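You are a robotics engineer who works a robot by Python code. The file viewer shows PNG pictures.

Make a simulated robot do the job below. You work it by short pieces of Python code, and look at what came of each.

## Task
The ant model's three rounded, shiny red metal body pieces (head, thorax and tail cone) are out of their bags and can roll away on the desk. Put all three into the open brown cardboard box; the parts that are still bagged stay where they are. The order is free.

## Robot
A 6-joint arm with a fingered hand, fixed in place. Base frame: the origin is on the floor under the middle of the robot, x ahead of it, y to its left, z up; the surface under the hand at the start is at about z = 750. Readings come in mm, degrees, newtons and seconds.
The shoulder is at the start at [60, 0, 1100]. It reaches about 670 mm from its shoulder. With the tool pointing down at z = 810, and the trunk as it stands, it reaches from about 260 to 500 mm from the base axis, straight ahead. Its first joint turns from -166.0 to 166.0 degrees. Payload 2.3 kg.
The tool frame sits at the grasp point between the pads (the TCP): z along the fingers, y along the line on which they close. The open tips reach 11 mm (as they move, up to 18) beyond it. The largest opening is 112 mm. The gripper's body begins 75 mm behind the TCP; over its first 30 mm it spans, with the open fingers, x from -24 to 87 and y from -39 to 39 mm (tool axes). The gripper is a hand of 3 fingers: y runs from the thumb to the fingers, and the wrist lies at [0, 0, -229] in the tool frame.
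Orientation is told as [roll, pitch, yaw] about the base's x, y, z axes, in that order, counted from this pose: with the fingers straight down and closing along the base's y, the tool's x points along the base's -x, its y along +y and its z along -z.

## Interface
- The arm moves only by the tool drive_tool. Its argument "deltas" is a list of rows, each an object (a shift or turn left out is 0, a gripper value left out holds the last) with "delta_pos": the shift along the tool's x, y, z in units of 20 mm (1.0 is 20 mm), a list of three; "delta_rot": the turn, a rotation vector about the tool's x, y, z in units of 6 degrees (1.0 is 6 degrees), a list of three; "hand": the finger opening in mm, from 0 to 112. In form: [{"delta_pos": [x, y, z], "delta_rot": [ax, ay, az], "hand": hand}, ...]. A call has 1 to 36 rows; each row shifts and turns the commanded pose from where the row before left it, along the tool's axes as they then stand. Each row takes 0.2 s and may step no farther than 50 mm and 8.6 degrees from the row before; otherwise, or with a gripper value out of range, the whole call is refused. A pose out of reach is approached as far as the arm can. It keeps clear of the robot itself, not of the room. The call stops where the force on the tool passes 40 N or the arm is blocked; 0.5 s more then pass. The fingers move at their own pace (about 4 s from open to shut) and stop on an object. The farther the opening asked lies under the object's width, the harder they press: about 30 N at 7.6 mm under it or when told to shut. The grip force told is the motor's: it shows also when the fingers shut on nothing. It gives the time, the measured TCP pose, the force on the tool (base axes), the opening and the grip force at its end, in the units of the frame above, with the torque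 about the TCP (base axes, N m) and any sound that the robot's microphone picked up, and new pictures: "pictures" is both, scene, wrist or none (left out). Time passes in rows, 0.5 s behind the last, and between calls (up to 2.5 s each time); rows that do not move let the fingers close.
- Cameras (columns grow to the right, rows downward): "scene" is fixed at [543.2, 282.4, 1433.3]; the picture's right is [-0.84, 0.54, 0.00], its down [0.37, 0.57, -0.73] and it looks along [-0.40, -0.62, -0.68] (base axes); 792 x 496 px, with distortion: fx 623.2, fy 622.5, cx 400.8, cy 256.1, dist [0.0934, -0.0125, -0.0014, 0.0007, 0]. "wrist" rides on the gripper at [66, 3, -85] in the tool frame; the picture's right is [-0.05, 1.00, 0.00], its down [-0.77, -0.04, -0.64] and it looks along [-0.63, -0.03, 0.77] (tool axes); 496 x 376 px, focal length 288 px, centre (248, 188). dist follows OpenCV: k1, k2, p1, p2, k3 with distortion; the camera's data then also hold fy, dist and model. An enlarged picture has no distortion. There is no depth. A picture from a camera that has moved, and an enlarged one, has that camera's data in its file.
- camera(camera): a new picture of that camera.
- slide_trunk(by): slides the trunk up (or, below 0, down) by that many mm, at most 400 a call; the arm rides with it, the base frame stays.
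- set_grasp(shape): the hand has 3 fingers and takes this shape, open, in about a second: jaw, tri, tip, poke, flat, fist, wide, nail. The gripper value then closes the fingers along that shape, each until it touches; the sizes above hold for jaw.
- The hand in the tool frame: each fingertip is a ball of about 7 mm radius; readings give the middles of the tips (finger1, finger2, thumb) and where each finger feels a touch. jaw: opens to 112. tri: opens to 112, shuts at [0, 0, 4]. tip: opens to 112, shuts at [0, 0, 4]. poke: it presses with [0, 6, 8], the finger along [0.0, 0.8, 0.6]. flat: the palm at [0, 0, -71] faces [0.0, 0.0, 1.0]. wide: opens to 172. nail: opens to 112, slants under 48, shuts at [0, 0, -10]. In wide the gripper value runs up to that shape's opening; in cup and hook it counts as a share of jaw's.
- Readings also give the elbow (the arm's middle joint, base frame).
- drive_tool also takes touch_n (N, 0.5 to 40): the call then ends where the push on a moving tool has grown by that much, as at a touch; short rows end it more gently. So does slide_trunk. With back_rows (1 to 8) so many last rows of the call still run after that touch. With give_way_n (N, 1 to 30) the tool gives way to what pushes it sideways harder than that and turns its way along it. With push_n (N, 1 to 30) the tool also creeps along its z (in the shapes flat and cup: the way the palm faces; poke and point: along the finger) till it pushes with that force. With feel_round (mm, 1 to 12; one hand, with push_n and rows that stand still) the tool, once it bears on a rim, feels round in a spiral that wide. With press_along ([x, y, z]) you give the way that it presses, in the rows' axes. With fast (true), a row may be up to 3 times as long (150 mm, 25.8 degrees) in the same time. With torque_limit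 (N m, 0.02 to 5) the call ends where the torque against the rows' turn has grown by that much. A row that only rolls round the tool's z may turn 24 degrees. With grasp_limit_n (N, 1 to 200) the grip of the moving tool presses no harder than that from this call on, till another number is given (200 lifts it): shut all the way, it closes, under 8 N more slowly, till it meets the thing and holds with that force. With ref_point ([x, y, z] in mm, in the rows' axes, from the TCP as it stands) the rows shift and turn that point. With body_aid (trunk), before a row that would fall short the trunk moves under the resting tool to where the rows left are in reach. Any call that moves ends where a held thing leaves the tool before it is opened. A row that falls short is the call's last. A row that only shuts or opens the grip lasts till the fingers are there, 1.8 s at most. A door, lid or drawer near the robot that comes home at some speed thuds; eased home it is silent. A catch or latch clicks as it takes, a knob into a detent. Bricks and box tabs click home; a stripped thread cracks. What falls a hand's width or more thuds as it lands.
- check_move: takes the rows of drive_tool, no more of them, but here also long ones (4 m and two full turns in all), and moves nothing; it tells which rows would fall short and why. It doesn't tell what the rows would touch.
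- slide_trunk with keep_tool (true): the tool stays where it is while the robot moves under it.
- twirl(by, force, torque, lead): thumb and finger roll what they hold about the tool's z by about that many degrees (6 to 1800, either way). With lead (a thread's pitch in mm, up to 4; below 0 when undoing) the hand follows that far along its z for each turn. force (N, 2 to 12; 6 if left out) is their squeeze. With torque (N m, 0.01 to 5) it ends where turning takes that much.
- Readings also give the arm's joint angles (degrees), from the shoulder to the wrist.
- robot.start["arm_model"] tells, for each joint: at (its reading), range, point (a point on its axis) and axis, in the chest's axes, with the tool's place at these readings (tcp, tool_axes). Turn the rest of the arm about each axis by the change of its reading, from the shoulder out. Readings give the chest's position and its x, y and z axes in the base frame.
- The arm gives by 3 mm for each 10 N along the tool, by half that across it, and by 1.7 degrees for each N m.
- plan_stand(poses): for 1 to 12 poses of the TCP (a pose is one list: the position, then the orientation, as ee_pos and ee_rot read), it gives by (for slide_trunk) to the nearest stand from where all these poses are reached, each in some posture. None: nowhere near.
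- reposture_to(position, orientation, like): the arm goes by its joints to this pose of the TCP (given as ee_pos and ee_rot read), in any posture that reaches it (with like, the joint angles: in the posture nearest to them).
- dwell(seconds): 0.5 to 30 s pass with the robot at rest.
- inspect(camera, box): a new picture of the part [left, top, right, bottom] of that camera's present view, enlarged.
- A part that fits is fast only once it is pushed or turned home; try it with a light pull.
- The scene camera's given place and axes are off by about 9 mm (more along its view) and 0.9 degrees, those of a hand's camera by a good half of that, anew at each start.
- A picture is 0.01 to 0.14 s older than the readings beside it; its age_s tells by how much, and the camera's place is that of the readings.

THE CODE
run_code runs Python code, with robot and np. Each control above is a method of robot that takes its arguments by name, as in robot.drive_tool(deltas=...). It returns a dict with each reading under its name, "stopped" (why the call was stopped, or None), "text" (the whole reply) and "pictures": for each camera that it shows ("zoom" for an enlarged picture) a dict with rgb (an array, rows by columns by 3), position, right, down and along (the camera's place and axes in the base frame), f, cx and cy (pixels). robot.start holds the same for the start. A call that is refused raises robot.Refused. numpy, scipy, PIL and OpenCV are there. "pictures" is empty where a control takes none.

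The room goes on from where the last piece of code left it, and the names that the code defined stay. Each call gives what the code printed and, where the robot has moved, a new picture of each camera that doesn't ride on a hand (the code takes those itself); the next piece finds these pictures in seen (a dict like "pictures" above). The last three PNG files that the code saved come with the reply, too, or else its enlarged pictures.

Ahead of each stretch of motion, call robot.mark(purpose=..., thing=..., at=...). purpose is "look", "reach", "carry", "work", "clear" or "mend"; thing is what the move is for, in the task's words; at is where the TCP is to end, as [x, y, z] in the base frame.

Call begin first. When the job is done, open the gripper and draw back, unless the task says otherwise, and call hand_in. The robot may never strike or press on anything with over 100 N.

Request:
begin()

```text
The code runs in /workdir/runs/start0.
t: 0.0
ee_pos: [7.8, -314.2, 1049.0]
ee_rot: [0.0, -0.1, 0.0]
wrist_force: [0.1, 0.0, 0.2]
ft_torque: [0.01, 0.05, -0.03]
finger_gap: 112.1
grasp_force: 0.2
shape: jaw
fingertips: [[9.4, 62.3, 4.8], [-10.1, 61.6, 5.1], [0.3, -63.2, 3.9]]
joint angles: [99.0, 20.2, 0.0, 84.9, -26.2, 89.2, 144.8]
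elbow: [42.6, -102.8, 1304.6]
trunk travel left (down, up): [-455.0, 135.0]
chest position: [-0.5, -0.7, 1100.3]
chest axes: [[1.0, 0.0002, 0.0014], [-0.0002, 1.0, -0.0002], [-0.0014, 0.0002, 1.0]]
at 0 s; pictures: scene
```

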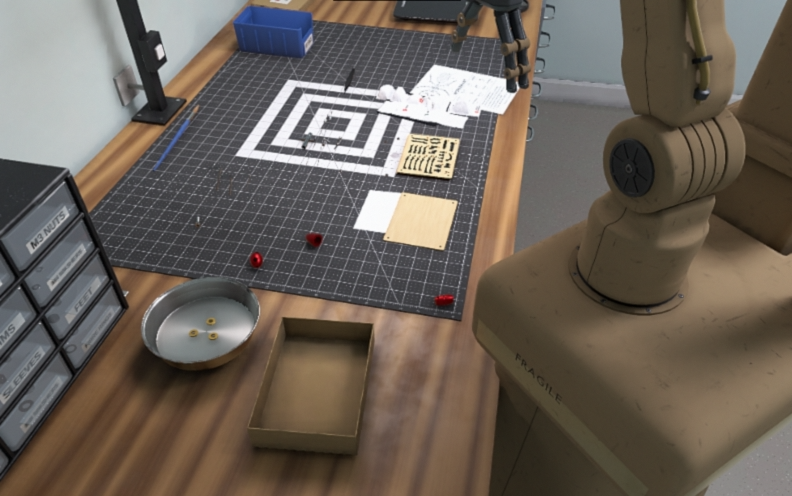

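```python
print({k:v for k,v in robot.start.items() if k not in ('pictures','text')})
from PIL import Image
s=robot.camera(camera='scene')
P=s['pictures']['scene']
print({k:v for k,v in P.items() if k!='rgb'})
Image.fromarray(P['rgb']).resize((1584,992),Image.LANCZOS).save('scene.png')
w=robot.camera(camera='wrist')
W=w['pictures']['wrist']
print({k:v for k,v in W.items() if k!='rgb'})
Image.fromarray(W['rgb']).resize((992,752),Image.LANCZOS).save('wrist.png')
```

```text
{'stopped': None, 't': 0.0, 'ee_pos': [7.8, -314.2, 1049.0], 'ee_rot': [0.0, -0.1, 0.0], 'wrist_force': [0.1, 0.0, 0.2], 'ft_torque': [0.01, 0.05, -0.03], 'finger_gap': 112.1, 'grasp_force': 0.2, 'shape': 'jaw', 'fingertips': [[9.4, 62.3, 4.8], [-10.1, 61.6, 5.1], [0.3, -63.2, 3.9]], 'joint angles': [99.0, 20.2, 0.0, 84.9, -26.2, 89.2, 144.8], 'elbow': [42.6, -102.8, 1304.6], 'trunk travel left (down, up)': [-455.0, 135.0], 'chest position': [-0.5, -0.7, 1100.3], 'chest axes': [[1.0, 0.0002, 0.0014], [-0.0002, 1.0, -0.0002], [-0.0014, 0.0002, 1.0]], 'arm_model': {'at': [99.0, 20.23, 0.0, 84.89, -26.24, 89.17, 144.75], 'range': [[-164.0, 164.0], [-84.0, 118.0], [0.0, 0.0], [2.0, 147.0], [-164.0, 164.0], [-164.0, 164.0], [-172.0, 172.0]], 'point': [[61.3, -0.2, -141.2], [61.5, -0.2, 0.0], [57.9, -23.7, 64.4], [45.0, -106.2, 204.3], [33.6, -178.4, 215.7], [11.8, -315.3, 178.2], [11.7, -315.3, 108.2]], 'axis': [[-0.0014, 0.0002, -1.0], [0.9877, -0.1564, -0.0014], [0.0, 0.0, 0.0], [0.9877, -0.1564, -0.0014], [-0.1514, -0.9534, -0.2609], [0.7066, -0.4997, -0.5011], [-0.0013, 0.0, -1.0]], 'slides': [False, False, False, False, False, False, False], 'tcp': [11.5, -315.3, -50.5], 'tool_axes': [[-1.0, -0.0001, 0.0013], [-0.0001, 1.0, 0.0], [-0.0013, 0.0, -1.0]]}}
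{'position': array([ 543.2,  282.4, 1433.3]), 'right': array([-0.8397,  0.543 ,  0.    ]), 'down': array([ 0.3686,  0.57  , -0.7343]), 'along': array([-0.3987, -0.6166, -0.6789]), 'f': 623.2, 'cx': 400.8, 'cy': 256.1, 'fy': 622.5, 'dist': array([ 0.0934, -0.0125, -0.0014,  0.0007,  0.    ]), 'model': 'radial', 'age_s': 0.073}
{'position': array([ -58.1, -311.3, 1136.1]), 'right': array([4.590e-02, 9.989e-01, 1.000e-04]), 'down': array([ 0.7695, -0.0354,  0.6377]), 'along': array([ 0.637 , -0.0293, -0.7703]), 'f': 287.6, 'cx': 248.0, 'cy': 188.0, 'age_s': 0.048}
at 0 s; pictures: scene.png, wrist.png
```

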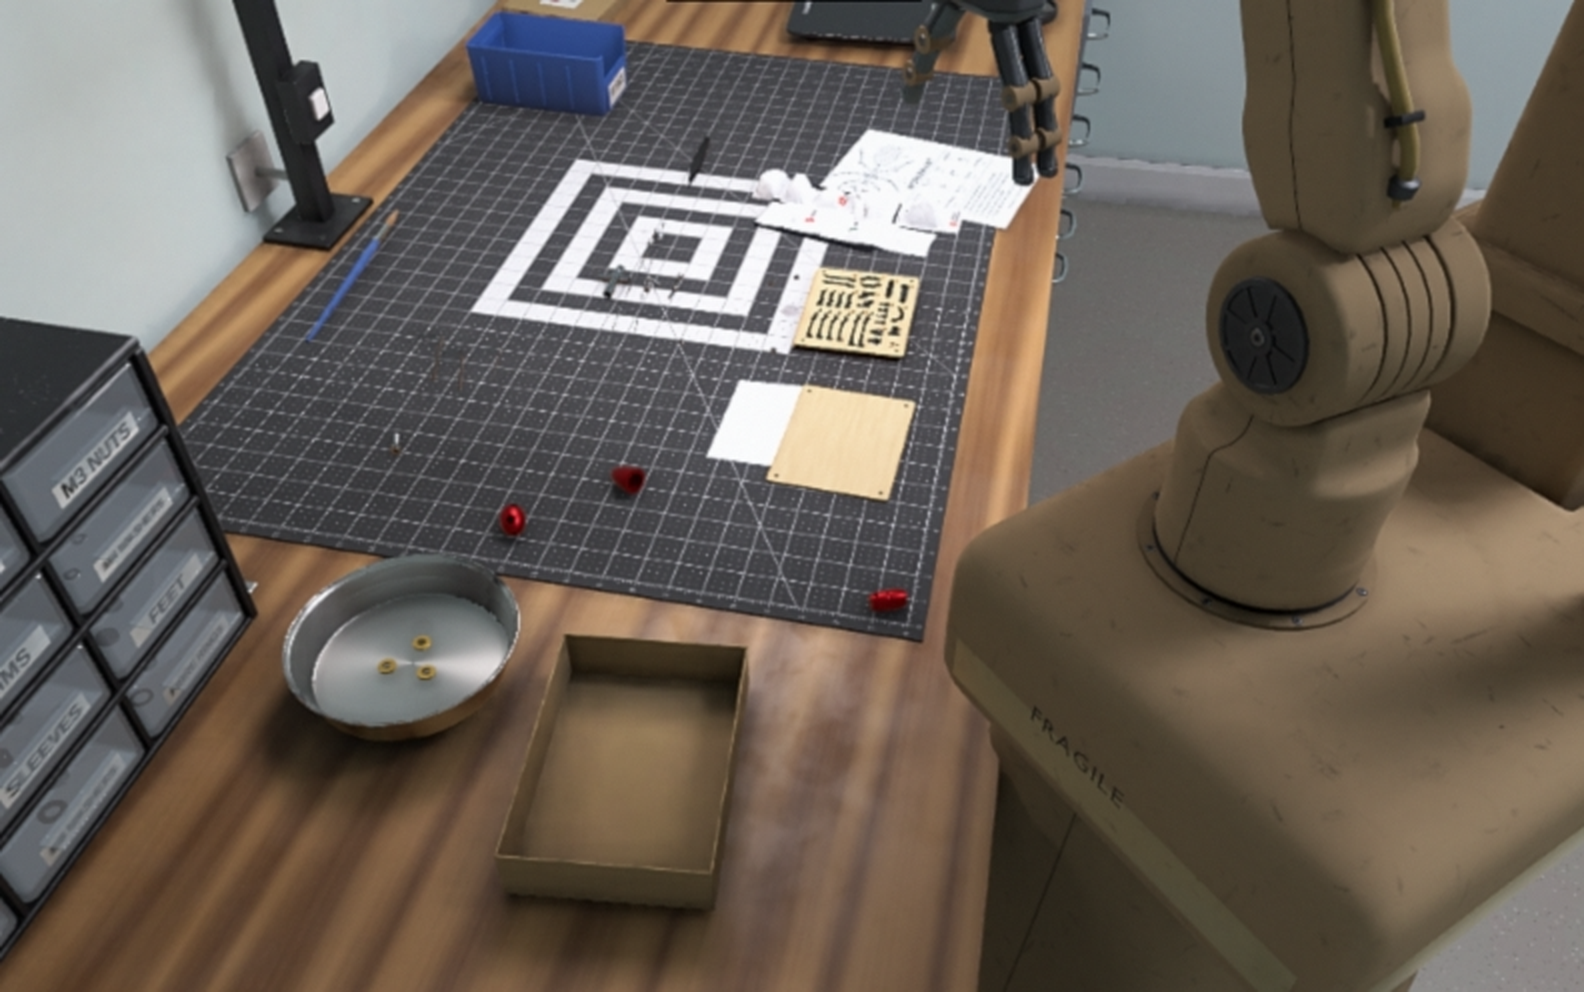

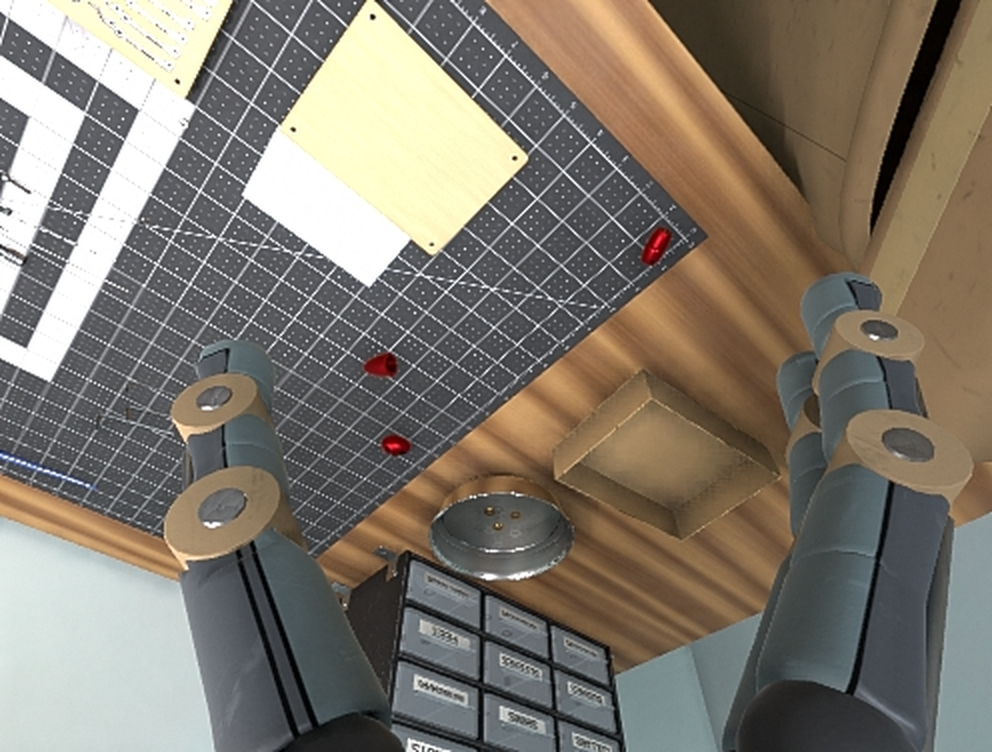

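```python
import cv2
from scipy.spatial.transform import Rotation as Rot
def ray(P,u,v):
    if 'dist' in P and P.get('dist') is not None:
        K=np.array([[P['f'],0,P['cx']],[0,P.get('fy',P['f']),P['cy']],[0,0,1]])
        x,y=cv2.undistortPoints(np.array([[[u,v]]],float),K,np.array(P['dist']))[0,0]
    else:
        x=(u-P['cx'])/P['f'];y=(v-P['cy'])/P.get('fy',P['f'])
    d=np.array(P['right'])*x+np.array(P['down'])*y+np.array(P['along'])
    return np.array(P['position'],float),d/np.linalg.norm(d)
def onz(P,u,v,z):
    o,d=ray(P,u,v);return o+d*(z-o[2])/d[2]
def tri(rays):
    A=np.zeros((3,3));b=np.zeros(3)
    for o,d in rays:
        M=np.eye(3)-np.outer(d,d);A+=M;b+=M@o
    p=np.linalg.solve(A,b)
    return p,[np.linalg.norm(np.cross(p-o,d)) for o,d in rays]
def proj(P,p):
    q=np.array(p)-P['position'];x=q@P['right']/(q@P['along']);y=q@P['down']/(q@P['along'])
    if P.get('dist') is not None:
        k1,k2,p1,p2,k3=P['dist'];r=x*x+y*y;c=1+k1*r+k2*r*r
        x,y=x*c+2*p1*x*y+p2*(r+2*x*x),y*c+p1*(r+2*y*y)+2*p2*x*y
    return np.array([P['cx']+P['f']*x,P['cy']+P.get('fy',P['f'])*y])
np.set_printoptions(precision=1,suppress=True)
S0,W0=P,W
pairs={'head':((256.3,260),(198,222.5)),'cone':((314.5,239.5),(190.5,182.5)),'thorax':((444.3,300.2),(328,123)),
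'matcorner':((460.5,320),(353.5,118)),'plate1':((440.5,246.5),(257,79)),'plate2':((388,238),(215.5,122.3)),'plate3':((404.5,195.5),(146.5,64.7)),'plate4':((453.5,202.7),(186.3,8.3)),
'box1':((373.5,323),(321.5,185)),'box2':((283,317),(277,226.5)),'box3':((249,427),(341,270)),'box4':((357,436),(390,238))}
for k,(a,b) in pairs.items():
    p,e=tri([ray(S0,*a),ray(W0,*b)]);print(k,p,np.array(e),onz(S0,*a,752),onz(W0,*b,752))
ims=[];Z={}
for k in ['head','cone','thorax']:
    row=[]
    for cam,c in zip(['scene','wrist'],pairs[k]):
        z=robot.inspect(camera=cam,box=[int(c[0]-25),int(c[1]-25),int(c[0]+25),int(c[1]+25)])['pictures']['zoom']
        Z[k,cam]=z;print(z['rgb'].shape)
        row.append(cv2.resize(z['rgb'],(500,500)))
    ims.append(np.vstack(row))
Image.fromarray(np.hstack(ims)).save('z.png')
```

```text
head [ 341.9 -431.5  760.7] [9.4 9.4] [ 341.3 -453.5  752. ] [ 341.2 -426.   752. ]
cone [ 243.3 -427.9  760.7] [8.2 8.2] [ 241.1 -447.9  752. ] [ 242.8 -423.4  752. ]
thorax [ 142.2 -209.4  759.2] [5.6 5.6] [ 141.3 -219.5  752. ] [ 141.8 -203.5  752. ]
matcorner [ 140.3 -171.3  750.8] [5.7 5.7] [ 144.6 -174.9  752. ] [ 135.5 -167.8  752. ]
plate1 [  76.3 -310.2  757.1] [6.3 6.3] [  76.  -320.5  752. ] [  73.5 -305.5  752. ]
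plate2 [ 136.8 -372.9  756. ] [7.5 7.5] [ 136.9 -385.2  752. ] [ 133.1 -367.5  752. ]
plate3 [  52.7 -451.3  758.1] [8.2 8.2] [  50.3 -467.6  752. ] [  49.  -446.2  752. ]
plate4 [  -6.7 -387.5  761. ] [6.6 6.6] [ -11.  -402.8  752. ] [ -10.  -384.1  752. ]
box1 [ 254.8 -212.7  769.8] [12.6 12.6] [ 253.4 -238.3  752. ] [ 258.7 -199.4  752. ]
box2 [ 356.4 -286.   769.9] [15.7 15.7] [ 357.5 -319.7  752. ] [ 359.5 -273.9  752. ]
box3 [ 468.8 -146.5  786.2] [7.5 7.5] [ 468.6 -177.2  752. ] [ 510.6 -126.2  752. ]
box4 [369.4 -70.6 784.9] [5.4 5.4] [363.8 -93.5 752. ] [404.1 -44.7 752. ]
(498, 792, 3)
(376, 496, 3)
(498, 792, 3)
(376, 496, 3)
(498, 792, 3)
(376, 496, 3)
at 0 s; pictures: z.png
```

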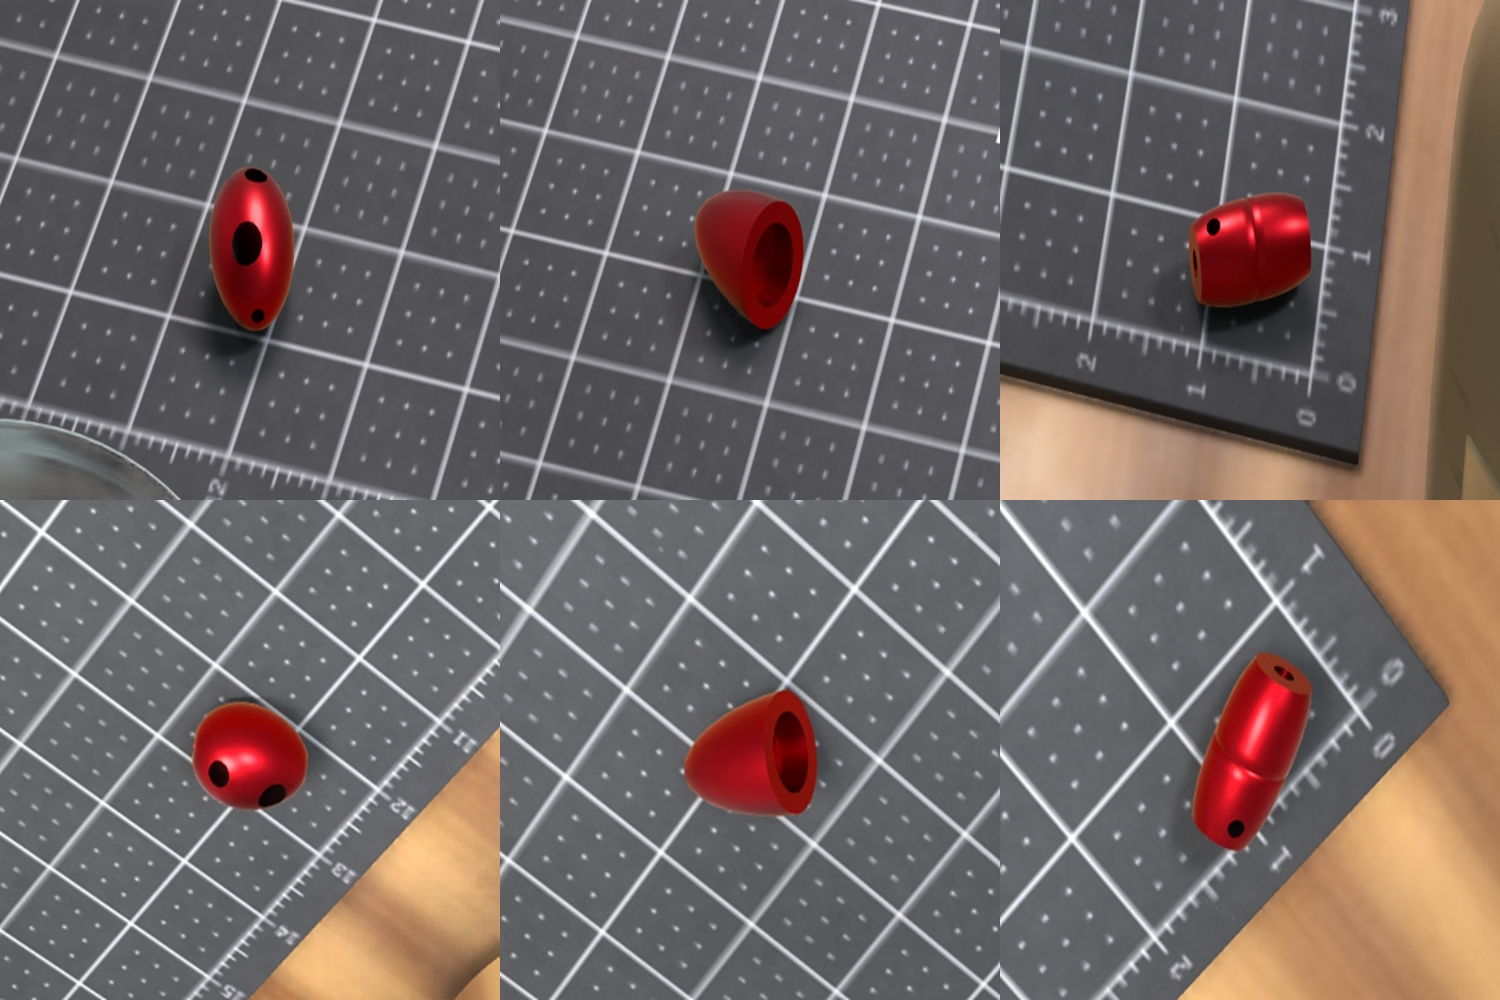

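```python
def zoom(cam,box):
    return robot.inspect(camera=cam,box=[int(b) for b in box])['pictures']['zoom']
a=zoom('scene',[200,300,440,460]); b=zoom('scene',[360,50,540,150]); c=zoom('scene',[410,0,570,100]); d=zoom('scene',[270,95,380,165])
Zb,Zh=a,c
Image.fromarray(np.vstack([np.hstack([a['rgb'],b['rgb']]),np.hstack([c['rgb'],d['rgb']])])).save('z.png')
e=zoom('wrist',[265,175,400,280]);Zwb=e
Image.fromarray(e['rgb']).resize((992,752),Image.LANCZOS).save('z2.png')
print({k:v for k,v in a.items() if k!='rgb'})
print({k:v for k,v in e.items() if k!='rgb'})
```

```text
{'position': array([ 543.2,  282.4, 1433.3]), 'right': array([-0.8,  0.5,  0. ]), 'down': array([ 0.4,  0.6, -0.7]), 'along': array([-0.4, -0.6, -0.7]), 'f': 1955.5, 'cx': 646.7, 'cy': -136.9, 'age_s': 0.073}
{'position': array([ -58.1, -311.3, 1136.1]), 'right': array([0., 1., 0.]), 'down': array([ 0.8, -0. ,  0.6]), 'along': array([ 0.6, -0. , -0.8]), 'f': 1029.8, 'cx': -54.6, 'cy': 46.6, 'age_s': 0.048}
at 0 s; pictures: z.png, z2.png
```

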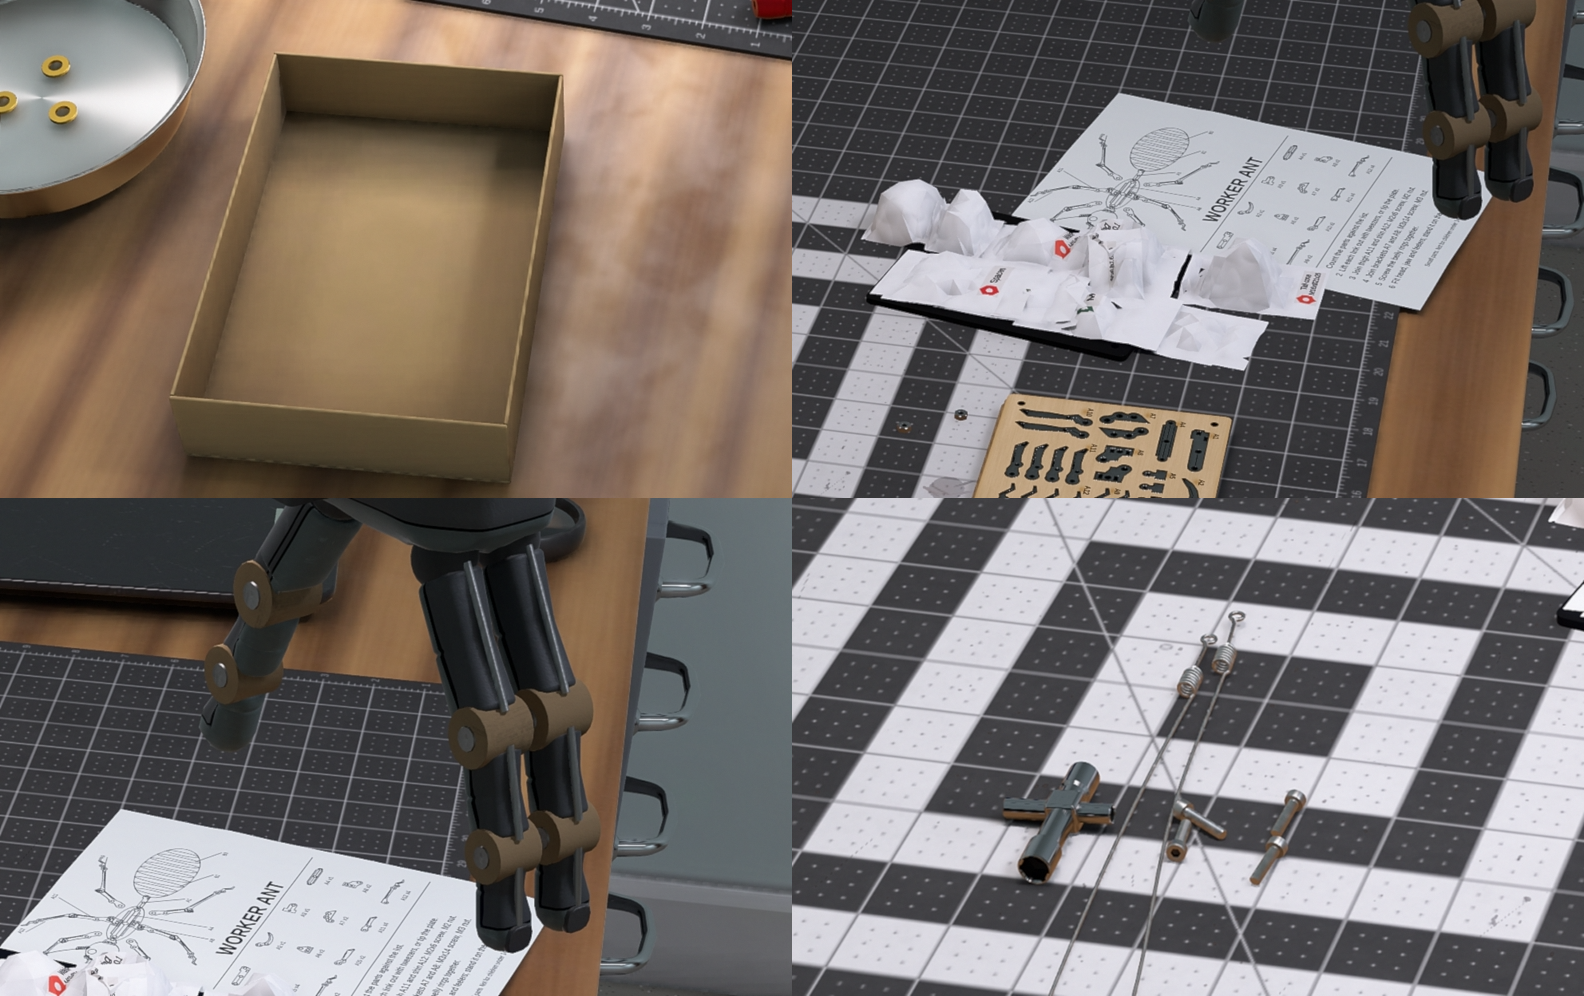

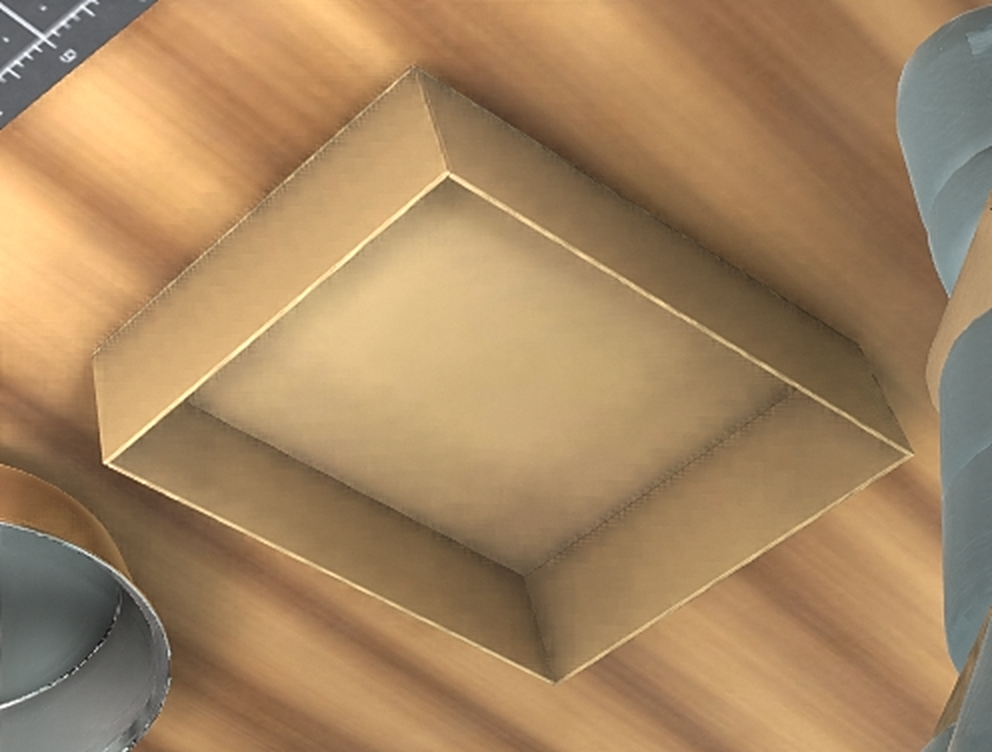

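```python
for n,(a,b) in {'b1':((563,76),(448,174)),'b2':((275,54),(104,462)),'b3':((171,397),(555,684)),'b4':((505,425),(912,454))}.items():
    p,e=tri([ray(Zb,*a),ray(Zwb,b[0]/2,b[1]/2)]);print(n,p,np.array(e))
Zp=zoom('scene',[345,180,470,260]); Zwp=zoom('wrist',[110,0,280,150])
Image.fromarray(Zp['rgb']).resize((1584,996),Image.LANCZOS).save('z.png')
Image.fromarray(Zwp['rgb']).resize((1488,1128),Image.LANCZOS).save('z2.png')
def Rtool(rot):
    return Rot.from_euler('xyz',rot,degrees=True).as_matrix()@np.diag([-1,1,-1.])
R0=Rtool(robot.start['ee_rot']);p0=np.array(robot.start['ee_pos'])
im=Zh['rgb'].copy(); im2=cv2.resize(W0['rgb'],None,fx=2,fy=2,interpolation=cv2.INTER_CUBIC)
for t in robot.start['fingertips']:
    q=p0+R0@t
    u=proj(Zh,q);r=7*Zh['f']/((q-Zh['position'])@Zh['along']);print(q,u,r)
    cv2.circle(im,tuple(int(x) for x in u),int(r),(0,255,0),1)
    u=proj(W0,q)*2;r=14*W0['f']/((q-W0['position'])@W0['along'])
    cv2.circle(im2,tuple(int(x) for x in u),int(r),(0,255,0),1)
o=np.zeros((752,792+992,3),np.uint8);o[:498,:792]=im;o[:,792:]=im2
Image.fromarray(o).save('z3.png')
print(R0.T@(W0['position']-p0))
```

```text
b1 [ 265.6 -203.3  787.3] [6.4 6.4]
b2 [ 365.5 -280.5  786.8] [7.9 7.9]
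b3 [ 470.6 -146.6  786. ] [7.4 7.4]
b4 [370.7 -70.2 785.6] [6.4 6.4]
[  -1.6 -251.9 1044.2] [599.8 416.8] 26.97511094367805
[  17.9 -252.6 1043.9] [540.5 436.4] 27.21552619542046
[   7.5 -377.4 1045.1] [278.6 243.5] 24.74334648201435
[ 65.7   2.9 -87.2]
at 0 s; pictures: z.png, z2.png, z3.png
```

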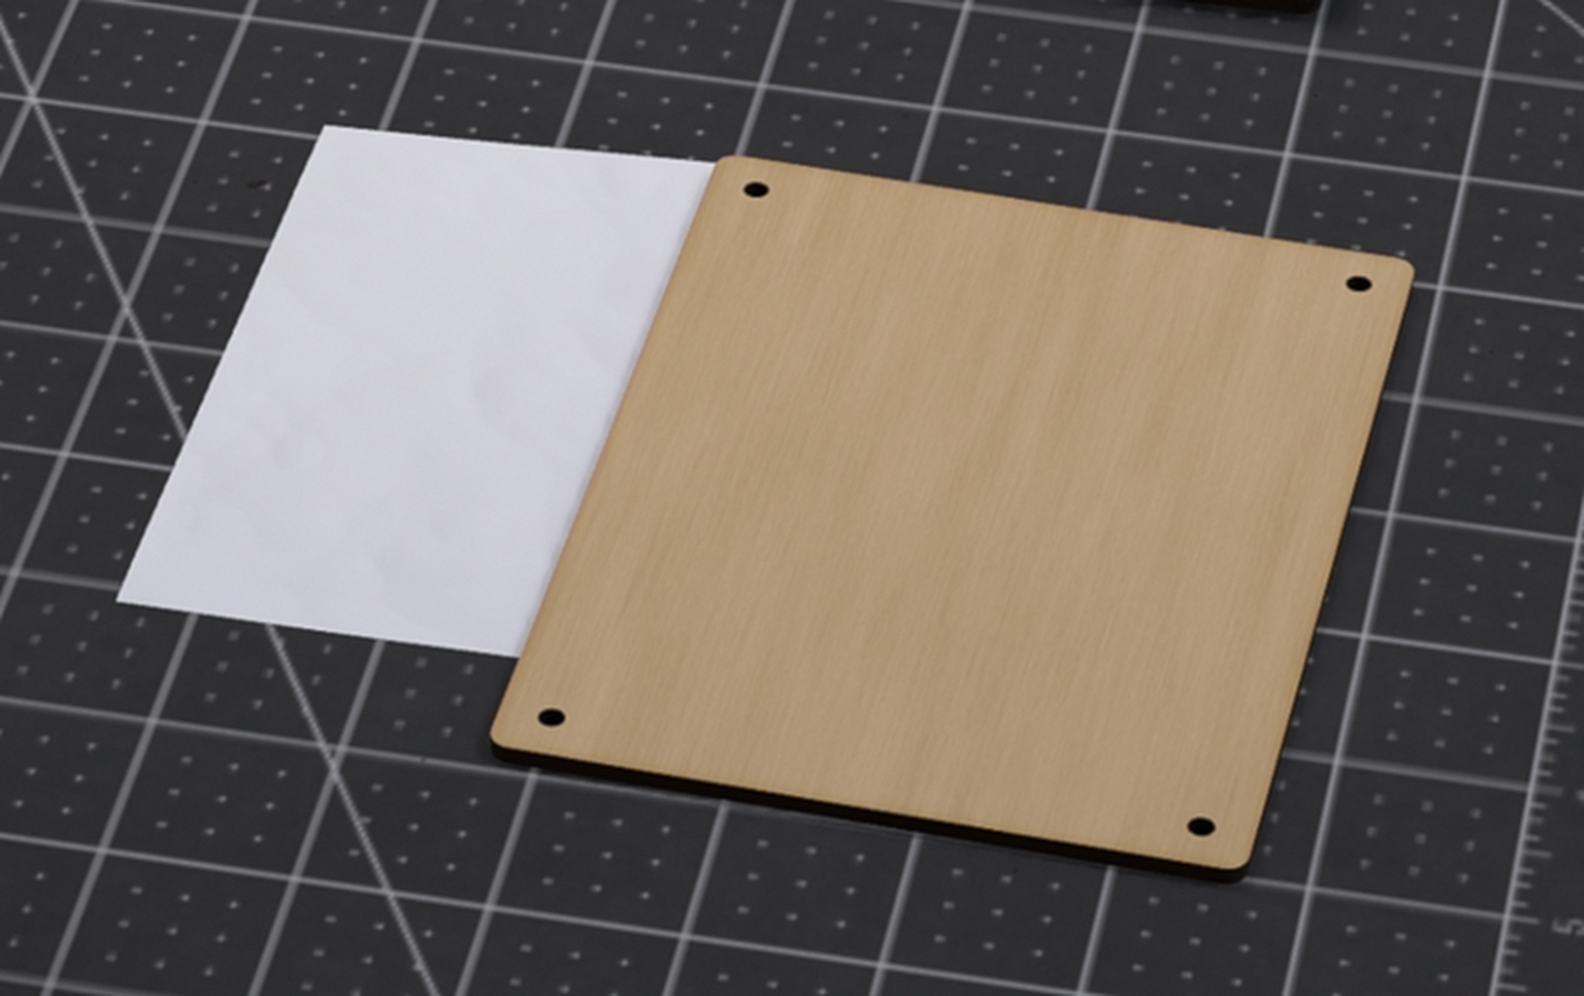

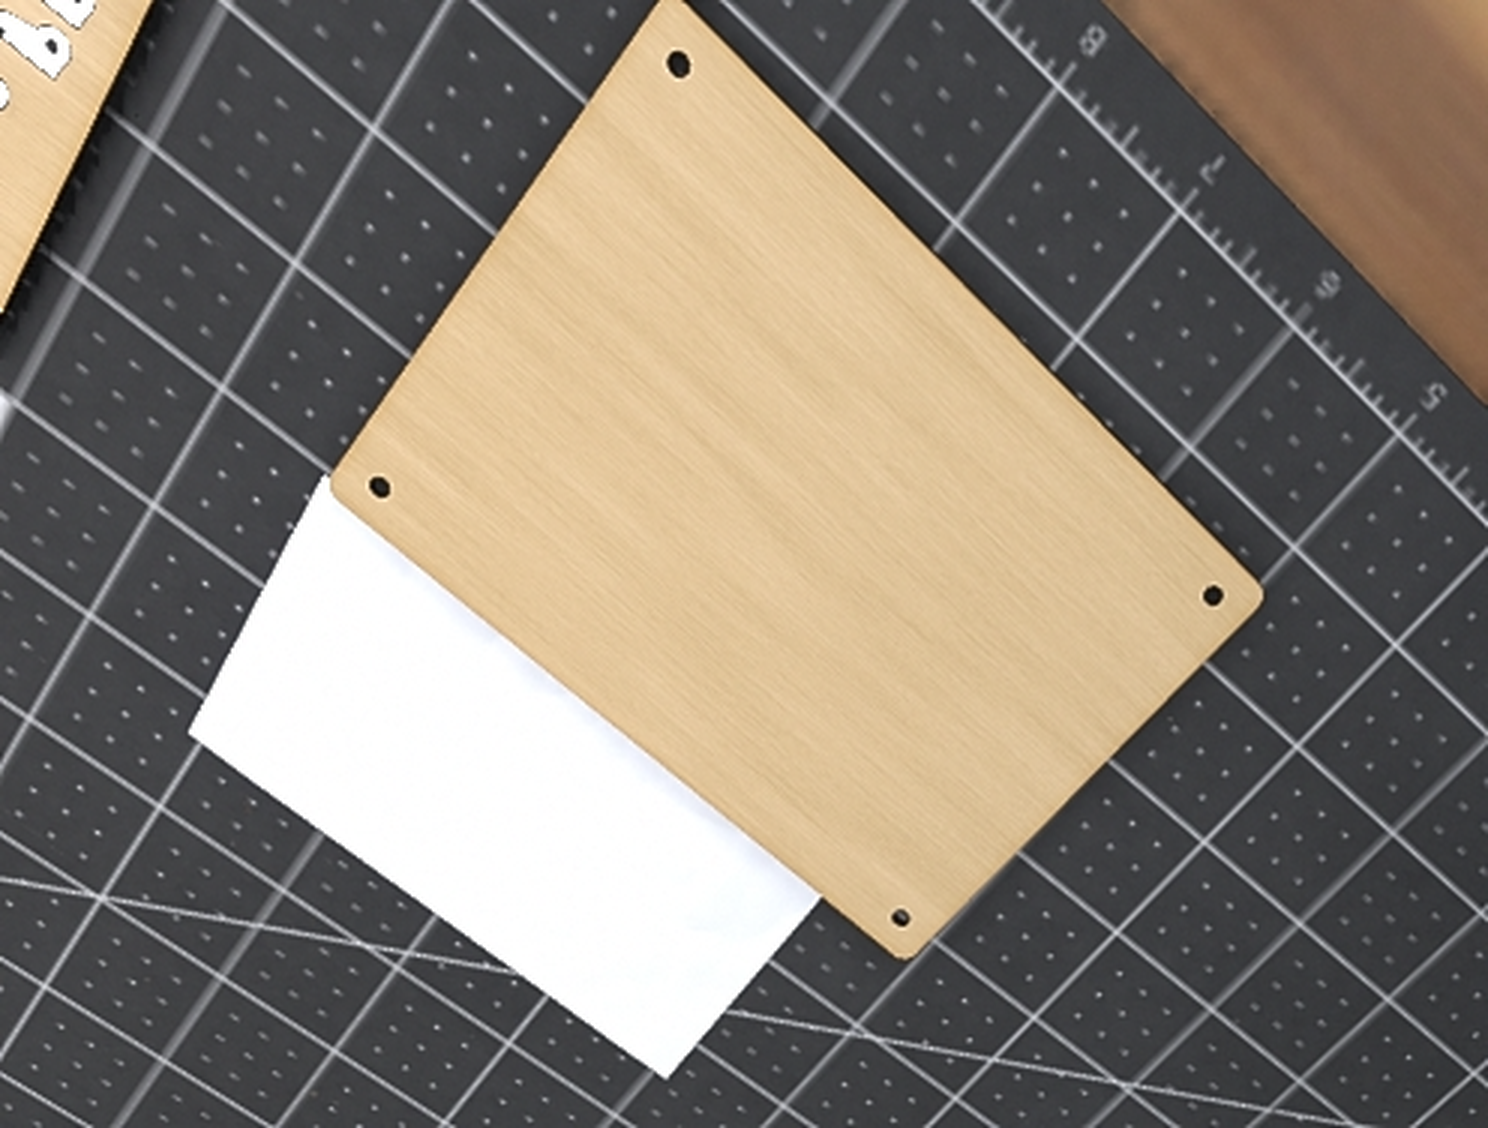

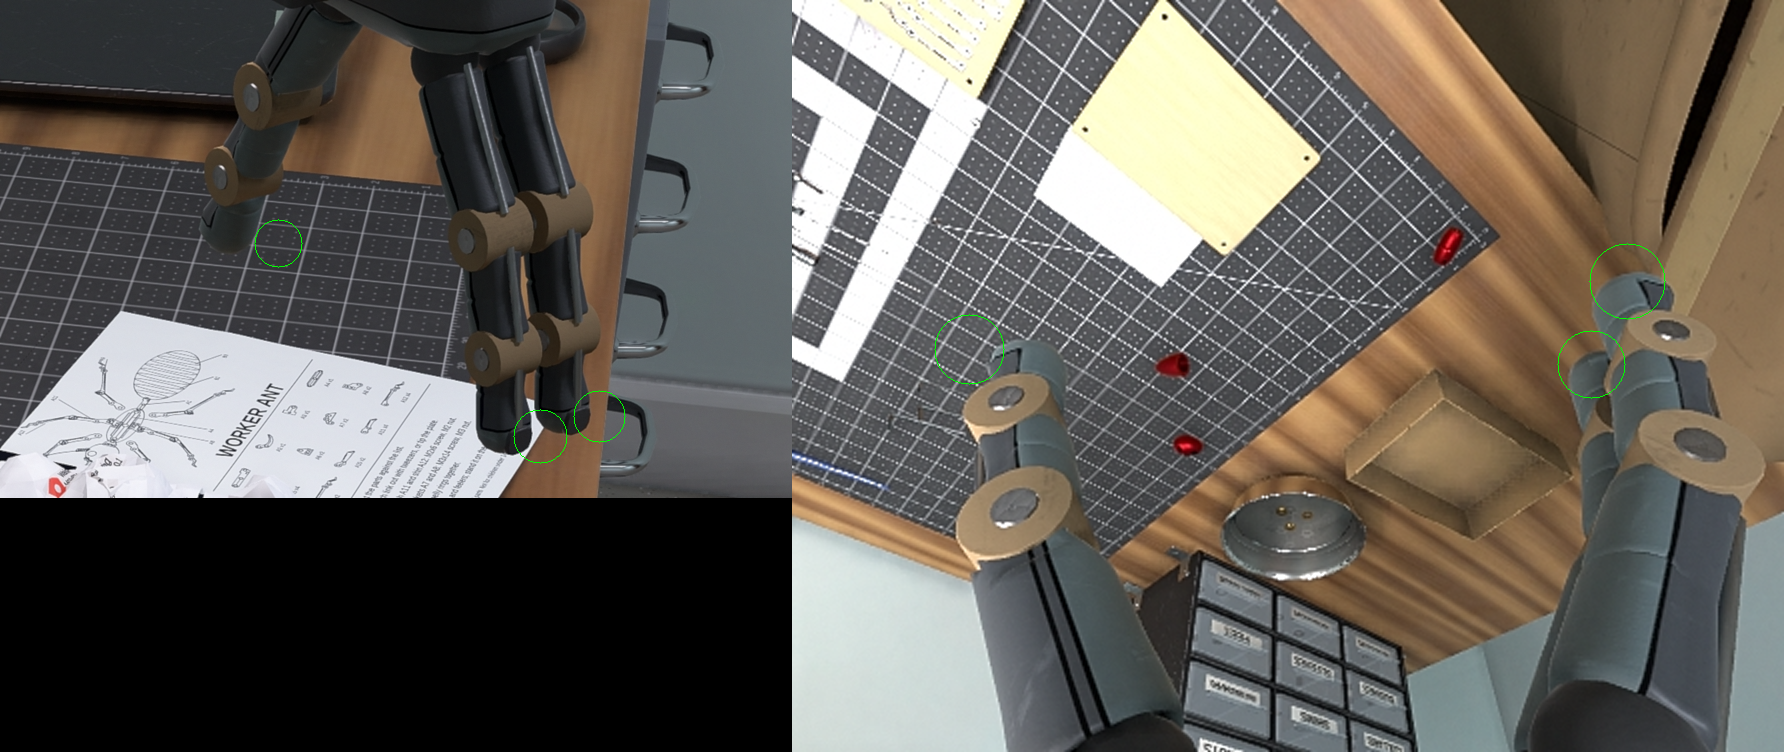

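```python
from scipy.optimize import least_squares
from scipy import ndimage as ndi
def norm_uv(P,u,v):
    if P.get('dist') is not None:
        K=np.array([[P['f'],0,P['cx']],[0,P.get('fy',P['f']),P['cy']],[0,0,1]])
        return cv2.undistortPoints(np.array([[[u,v]]],float),K,np.array(P['dist']))[0,0]
    return np.array([(u-P['cx'])/P['f'],(v-P['cy'])/P.get('fy',P['f'])])
# manual grid points
zt=Z['thorax','wrist'];zs=Z['thorax','scene']
sw=lambda x,y:((x-1000)*496/500,(y-500)*376/500)
ss=lambda x,y:((x-1000)*792/500,(y)*498/500)
for n,uv in {'00':sw(1355,705),'01':sw(1279,600),'10':sw(1245,826),'11':sw(1171,722),'20':sw(1152,937)}.items(): print(n,onz(zt,*uv,752))
for n,uv in {'05':(1399,433),'06':(1296,327),'07':(1182,211),'08':(1058,87),'17':(1080,342),'18':(957,221)}.items(): print(n,onz(Zwp,uv[0]/3,uv[1]/3,752))
for n,uv in {'00':ss(1311,374),'01':ss(1324,249),'10':ss(1202,349),'20':ss(1096,322)}.items(): print(n,onz(zs,*uv,752))
zh=Z['head','wrist']
for n,uv in {'12_0':(392,790),'13_0':(343,849),'11_0':(446,727)}.items(): print(n,onz(zh,uv[0]*496/500,(uv[1]-500)*376/500,752))
```

```text
00 [ 135.5 -184.5  752. ]
01 [ 118.7 -201.2  752. ]
10 [ 154.2 -202.9  752. ]
11 [ 136.6 -219.2  752. ]
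20 [ 172.4 -219.2  752. ]
05 [  48.3 -273.2  752. ]
06 [  31.2 -290.4  752. ]
07 [  13.5 -308.4  752. ]
08 [  -4.2 -326.7  752. ]
17 [  31.8 -325.7  752. ]
18 [  13.3 -344.   752. ]
00 [ 144.  -192.2  752. ]
01 [ 126.5 -210.7  752. ]
10 [ 162.5 -210.   752. ]
20 [ 180.4 -227.9  752. ]
12_0 [ 352.7 -391.1  752. ]
13_0 [ 369.1 -405.9  752. ]
11_0 [ 335.9 -375.5  752. ]
at 0 s; pictures: none, as the robot has not moved
```

```python
G=25.4
def camR(P):
    M=np.array([P['right'],P['down'],P['along']]).T
    U,_,V=np.linalg.svd(M);return U@V
def pj(P,Rc,c,X):
    q=(np.atleast_2d(X)-c)@Rc;x=q[:,0]/q[:,2];y=q[:,1]/q[:,2]
    if P.get('dist') is not None:
        k1,k2,p1,p2,k3=P['dist'];r=x*x+y*y;cc=1+k1*r+k2*r*r
        x,y=x*cc+2*p1*x*y+p2*(r+2*x*x),y*cc+p1*(r+2*y*y)+2*p2*x*y
    return np.c_[P['cx']+P['f']*x,P['cy']+P.get('fy',P['f'])*y],q[:,2]
def pnp(X,n,Rc,c,sc=0.002):
    def f(x):
        R=Rc@Rot.from_rotvec(x[:3]).as_matrix();q=(X-(c+x[3:]*100))@R
        return (q[:,:2]/q[:,2:]-n).ravel()
    r=least_squares(f,np.zeros(6),loss='cauchy',f_scale=sc)
    return Rc@Rot.from_rotvec(r.x[:3]).as_matrix(),c+r.x[3:]*100,np.linalg.norm(r.fun.reshape(-1,2),axis=1)
def crosses(P,Rc,c,srch=5):
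    g=P['rgb'].astype(np.float32);gray=g.mean(2);sat=g.max(2)-g.min(2)
    H,Wd=gray.shape;st=0.25;ax=np.arange(-9,9.01,st);gx,gy=np.meshgrid(ax,ax)
    Xs=[];ns=[]
    for i in range(1,24):
        for j in range(1,22):
            X0=np.array([i*G,j*G,0]);u,d=pj(P,Rc,c,X0)
            if d[0]<30 or not(3<u[0,0]<Wd-3 and 3<u[0,1]<H-3) or P['f']/d[0]<0.9: continue
            X=np.c_[gx.ravel()+X0[0],gy.ravel()+X0[1],np.zeros(gx.size)]
            u,d=pj(P,Rc,c,X)
            if u.min()<1 or u[:,0].max()>Wd-2 or u[:,1].max()>H-2: continue
            co=[u[:,1]-.5,u[:,0]-.5]
            p=ndi.map_coordinates(gray,co,order=1).reshape(gx.shape)
            if ndi.map_coordinates(sat,co,order=1).max()>45 or np.median(p)>150: continue
            o=[]
            for a_ in (0,1):
                pr=ndi.gaussian_filter1d(np.median(p,axis=a_),2);pr=pr-np.median(pr)
                k=np.argmax(np.where(abs(ax)<=srch,pr,-99))
                if pr[k]<10 or abs(ax[k])>=srch-.01: break
                w=np.clip(pr-pr[k]*.5,0,None)*(abs(ax-ax[k])<2.5)
                if (w>0).sum()>16: break
                o.append((w*ax).sum()/w.sum())
            if len(o)<2: continue
            q=(X0+[o[0],o[1],0]-c)@Rc
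            Xs.append(X0);ns.append(q[:2]/q[2])
    return Xs,ns
def fitgrid(Ps,Rc,c,srch=(6,3,2)):
    for s in srch:
        X=[];n=[]
        for P in Ps:
            a,b=crosses(P,Rc,c,s);X+=a;n+=b
        X=np.array(X);n=np.array(n)
        Rc,c,e=pnp(X,n,Rc,c,0.001)
    print('grid',len(X),'med err mrad %.2f'%(np.median(e)*1e3))
    k=e<max(3*np.median(e),.0008)
    return Rc,c,X[k],n[k]
th=np.radians(-133.6);Rm=Rot.from_rotvec([0,0,th]).as_matrix();om=np.array([135.5,-184.5,752])
def man(lst):
    return np.array([[b*G,a*G,0] for (a,b),P,uv in lst]),np.array([norm_uv(P,*uv) for _,P,uv in lst])
L=[((0,0),zt,sw(1355,705)),((0,1),zt,sw(1279,600)),((1,1),zt,sw(1171,722)),((2,0),zt,sw(1152,937))]+[(k,Zwp,(u/3,v/3)) for k,(u,v) in {(0,5):(1399,433),(0,8):(1058,87),(1,7):(1080,342),(1,8):(957,221)}.items()]
Rw=Rm.T@camR(W0);cw=Rm.T@(W0['position']-om)
Wz=[zoom('wrist',[x,y,x+165,y+125]) for x in (0,110,220) for y in (0,80,160)]
Rw,cw,XW0,nW0=fitgrid(Wz,Rw,cw,(8,6,3,2))
print(cw, (Rm@cw+om)-W0['position'],np.degrees(Rot.from_matrix(Rm@Rw@camR(W0).T).as_rotvec()))
X,n=man(L);q=(X-cw)@Rw;print((q[:,:2]/q[:,2:]-n)*1000)
Sz=[zoom('scene',[x,y,x+190,y+120]) for x in (90,210,330) for y in (30,120,205)]
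oms=np.array([144,-192.2,752]);Rms=Rot.from_rotvec([0,0,np.radians(-134.5)]).as_matrix()
Rs=Rms.T@camR(S0);cs=Rms.T@(S0['position']-oms)
Rs,cs,XS,nS=fitgrid(Sz[-1:],Rs,cs,(8,6,3,2))
Rs,cs,XS,nS=fitgrid(Sz,Rs,cs,(8,6,3,2))
print(cs,(Rms@cs+oms)-S0['position'],np.degrees(Rot.from_matrix(Rms@Rs@camR(S0).T).as_rotvec()))
```

```text
grid 238 med err mrad 0.24
[229.6 -47.8 390.3] [ 0.7 -6.5  6.2] [0.1 0.3 0.9]
[[ 1.7  1.7]
 [-0.8  0.1]
 [ 0.4  0.1]
 [ 1.1 -0.4]
 [ 0.6  0.4]
 [ 0.8 -0.3]
 [-1.5 -1.8]
 [ 0.   1. ]]
grid 33 med err mrad 0.07
grid 423 med err mrad 0.06
[-605.2  -37.6  670.8] [ -1.9 -16.6 -10.5] [ 0.6  0.4 -0.1]
at 0 s; pictures: 032_zoom.png, 033_zoom.png, 034_zoom.png
```

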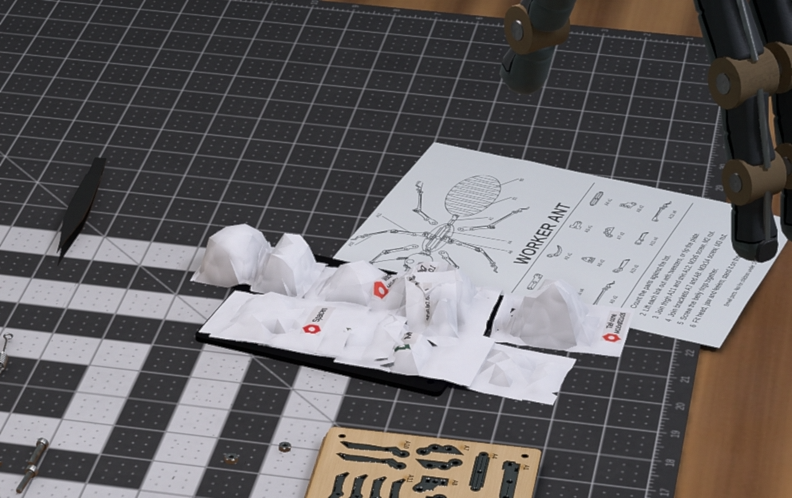

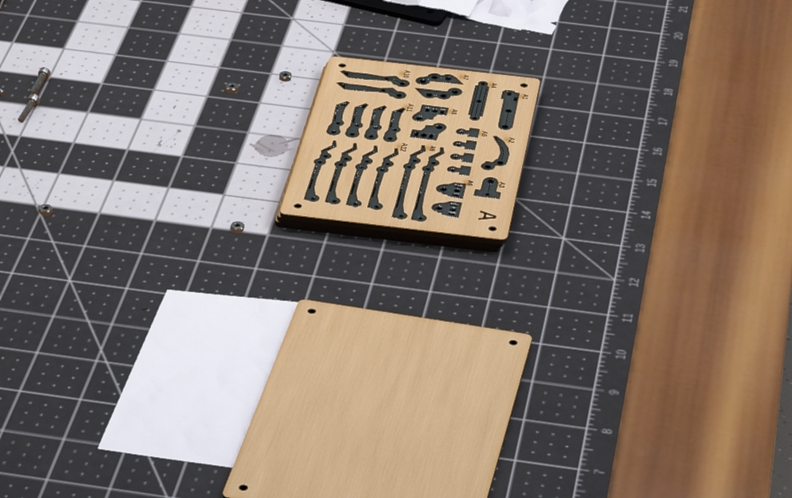

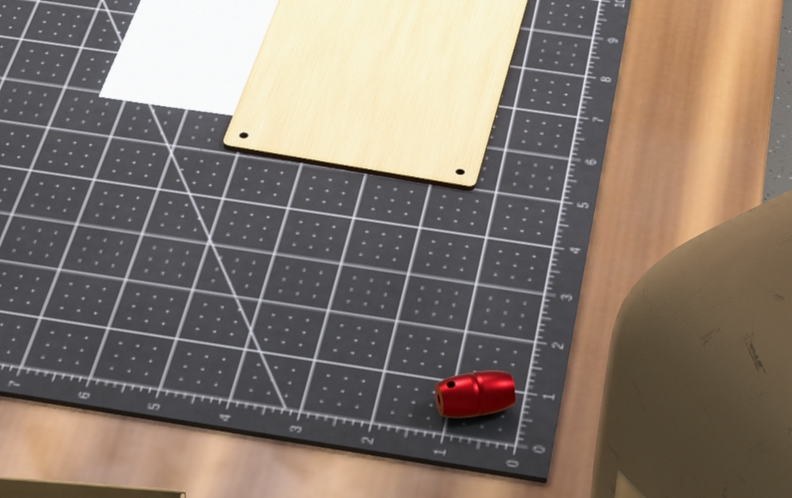

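```python
def mray(P,Rc,c,u,v):
    d=Rc@np.r_[norm_uv(P,u,v),1];return c,d/np.linalg.norm(d)
tips={'f1':((563,407),(841/2,311/2)),'f2':((504,427),(811/2,385/2)),'th':((226,228),(236/2,373/2))}
Tm=[]
for k,(a,b) in tips.items():
    p,e=tri([mray(Zh,Rs,cs,*a),mray(W0,Rw,cw,*b)]);print(k,p,np.array(e));Tm.append(p)
Tm=np.array(Tm);Tb=np.array([p0+R0@t for t in robot.start['fingertips']])
d=(Tm[0]+Tm[1])/2-Tm[2];db=(Tb[0]+Tb[1])/2-Tb[2]
print(np.linalg.norm(d),np.linalg.norm(db),np.degrees(np.arctan2(db[1],db[0])-np.arctan2(d[1],d[0])))
for yaw in (-135,-134.5,-134):
    Rm_=Rot.from_rotvec([0,0,np.radians(yaw)]).as_matrix();o=(Tb-Tm@Rm_.T);print(yaw,o.mean(0),o.std(0),'scene err',Rm_@cs+o.mean(0)-S0['position'],'wrist err',Rm_@cw+o.mean(0)-W0['position'])
Bm=[]
for n,(a,b) in {'b1':((563,76),(448,174)),'b2':((275,54),(104,462)),'b3':((171,397),(555,684)),'b4':((505,425),(912,454))}.items():
    p,e=tri([mray(Zb,Rs,cs,*a),mray(Zwb,Rw,cw,b[0]/2,b[1]/2)]);print(n,p,np.array(e));Bm.append(p)
def redmask(P):
    g=P['rgb'].astype(int);m=((g[...,0]>g[...,1]*2+12)&(g[...,0]>g[...,2]*1.8+10)).astype(np.uint8)
    m=cv2.morphologyEx(m,cv2.MORPH_OPEN,np.ones((3,3)))
    n,l,s,cn=cv2.connectedComponentsWithStats(m);k=1+np.argmax(s[1:,4])
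    pts=np.argwhere(l==k)[:,::-1].astype(np.int32);h=cv2.convexHull(pts)
    mm=np.zeros_like(m);cv2.fillConvexPoly(mm,h,1);return mm
ims=[]
OM={}
for k in ['head','cone','thorax']:
    rs=[];row=[]
    for cam,(Rc,c) in {'scene':(Rs,cs),'wrist':(Rw,cw)}.items():
        z=Z[k,cam];m=redmask(z);yy,xx=np.nonzero(m);rs.append(mray(z,Rc,c,xx.mean()+.5,yy.mean()+.5))
        im=z['rgb'].copy();cv2.drawContours(im,cv2.findContours(m,0,1)[0],-1,(0,255,0),1)
        cx,cy=int(xx.mean()),int(yy.mean());row.append(cv2.resize(im[cy-120:cy+120,cx-120:cx+120],(480,480),interpolation=cv2.INTER_CUBIC))
    p,e=tri(rs);OM[k]=p;print(k,p,np.array(e));ims.append(np.vstack(row))
Image.fromarray(np.hstack(ims)).save('z.png')
```

```text
f1 [135.3 -47.5 292.3] [0.3 0.3]
f2 [121.7 -33.5 292.3] [0.4 0.4]
th [218.9  49.5 292. ] [0. 0.]
127.54719158414169 125.15609254047521 224.8003051051177
-135 [ 127.5 -189.2  752.2] [0.2 1.1 0.7] scene err [-14.3 -17.1 -10.3] wrist err [-10.5  -6.4   6.4]
-134.5 [ 126.6 -188.2  752.2] [0.7 1.2 0.7] scene err [-19.2 -12.5 -10.3] wrist err [-10.3  -7.1   6.4]
-134 [ 125.7 -187.1  752.2] [1.3 1.2 0.7] scene err [-24.2  -8.1 -10.3] wrist err [-10.1  -7.8   6.4]
b1 [-75.6  99.6  36.4] [0.4 0.4]
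b2 [-89.  223.2  35.8] [0.1 0.1]
b3 [-256.1  204.    36.4] [0. 0.]
b4 [-242.2   81.1   36.7] [0.3 0.3]
head [ 35.  310.8   9.1] [0. 0.]
cone [ 99.9 238.9   9.1] [0.5 0.5]
thorax [14.3 16.6  7.4] [0.2 0.2]
at 0 s; pictures: z.png
```

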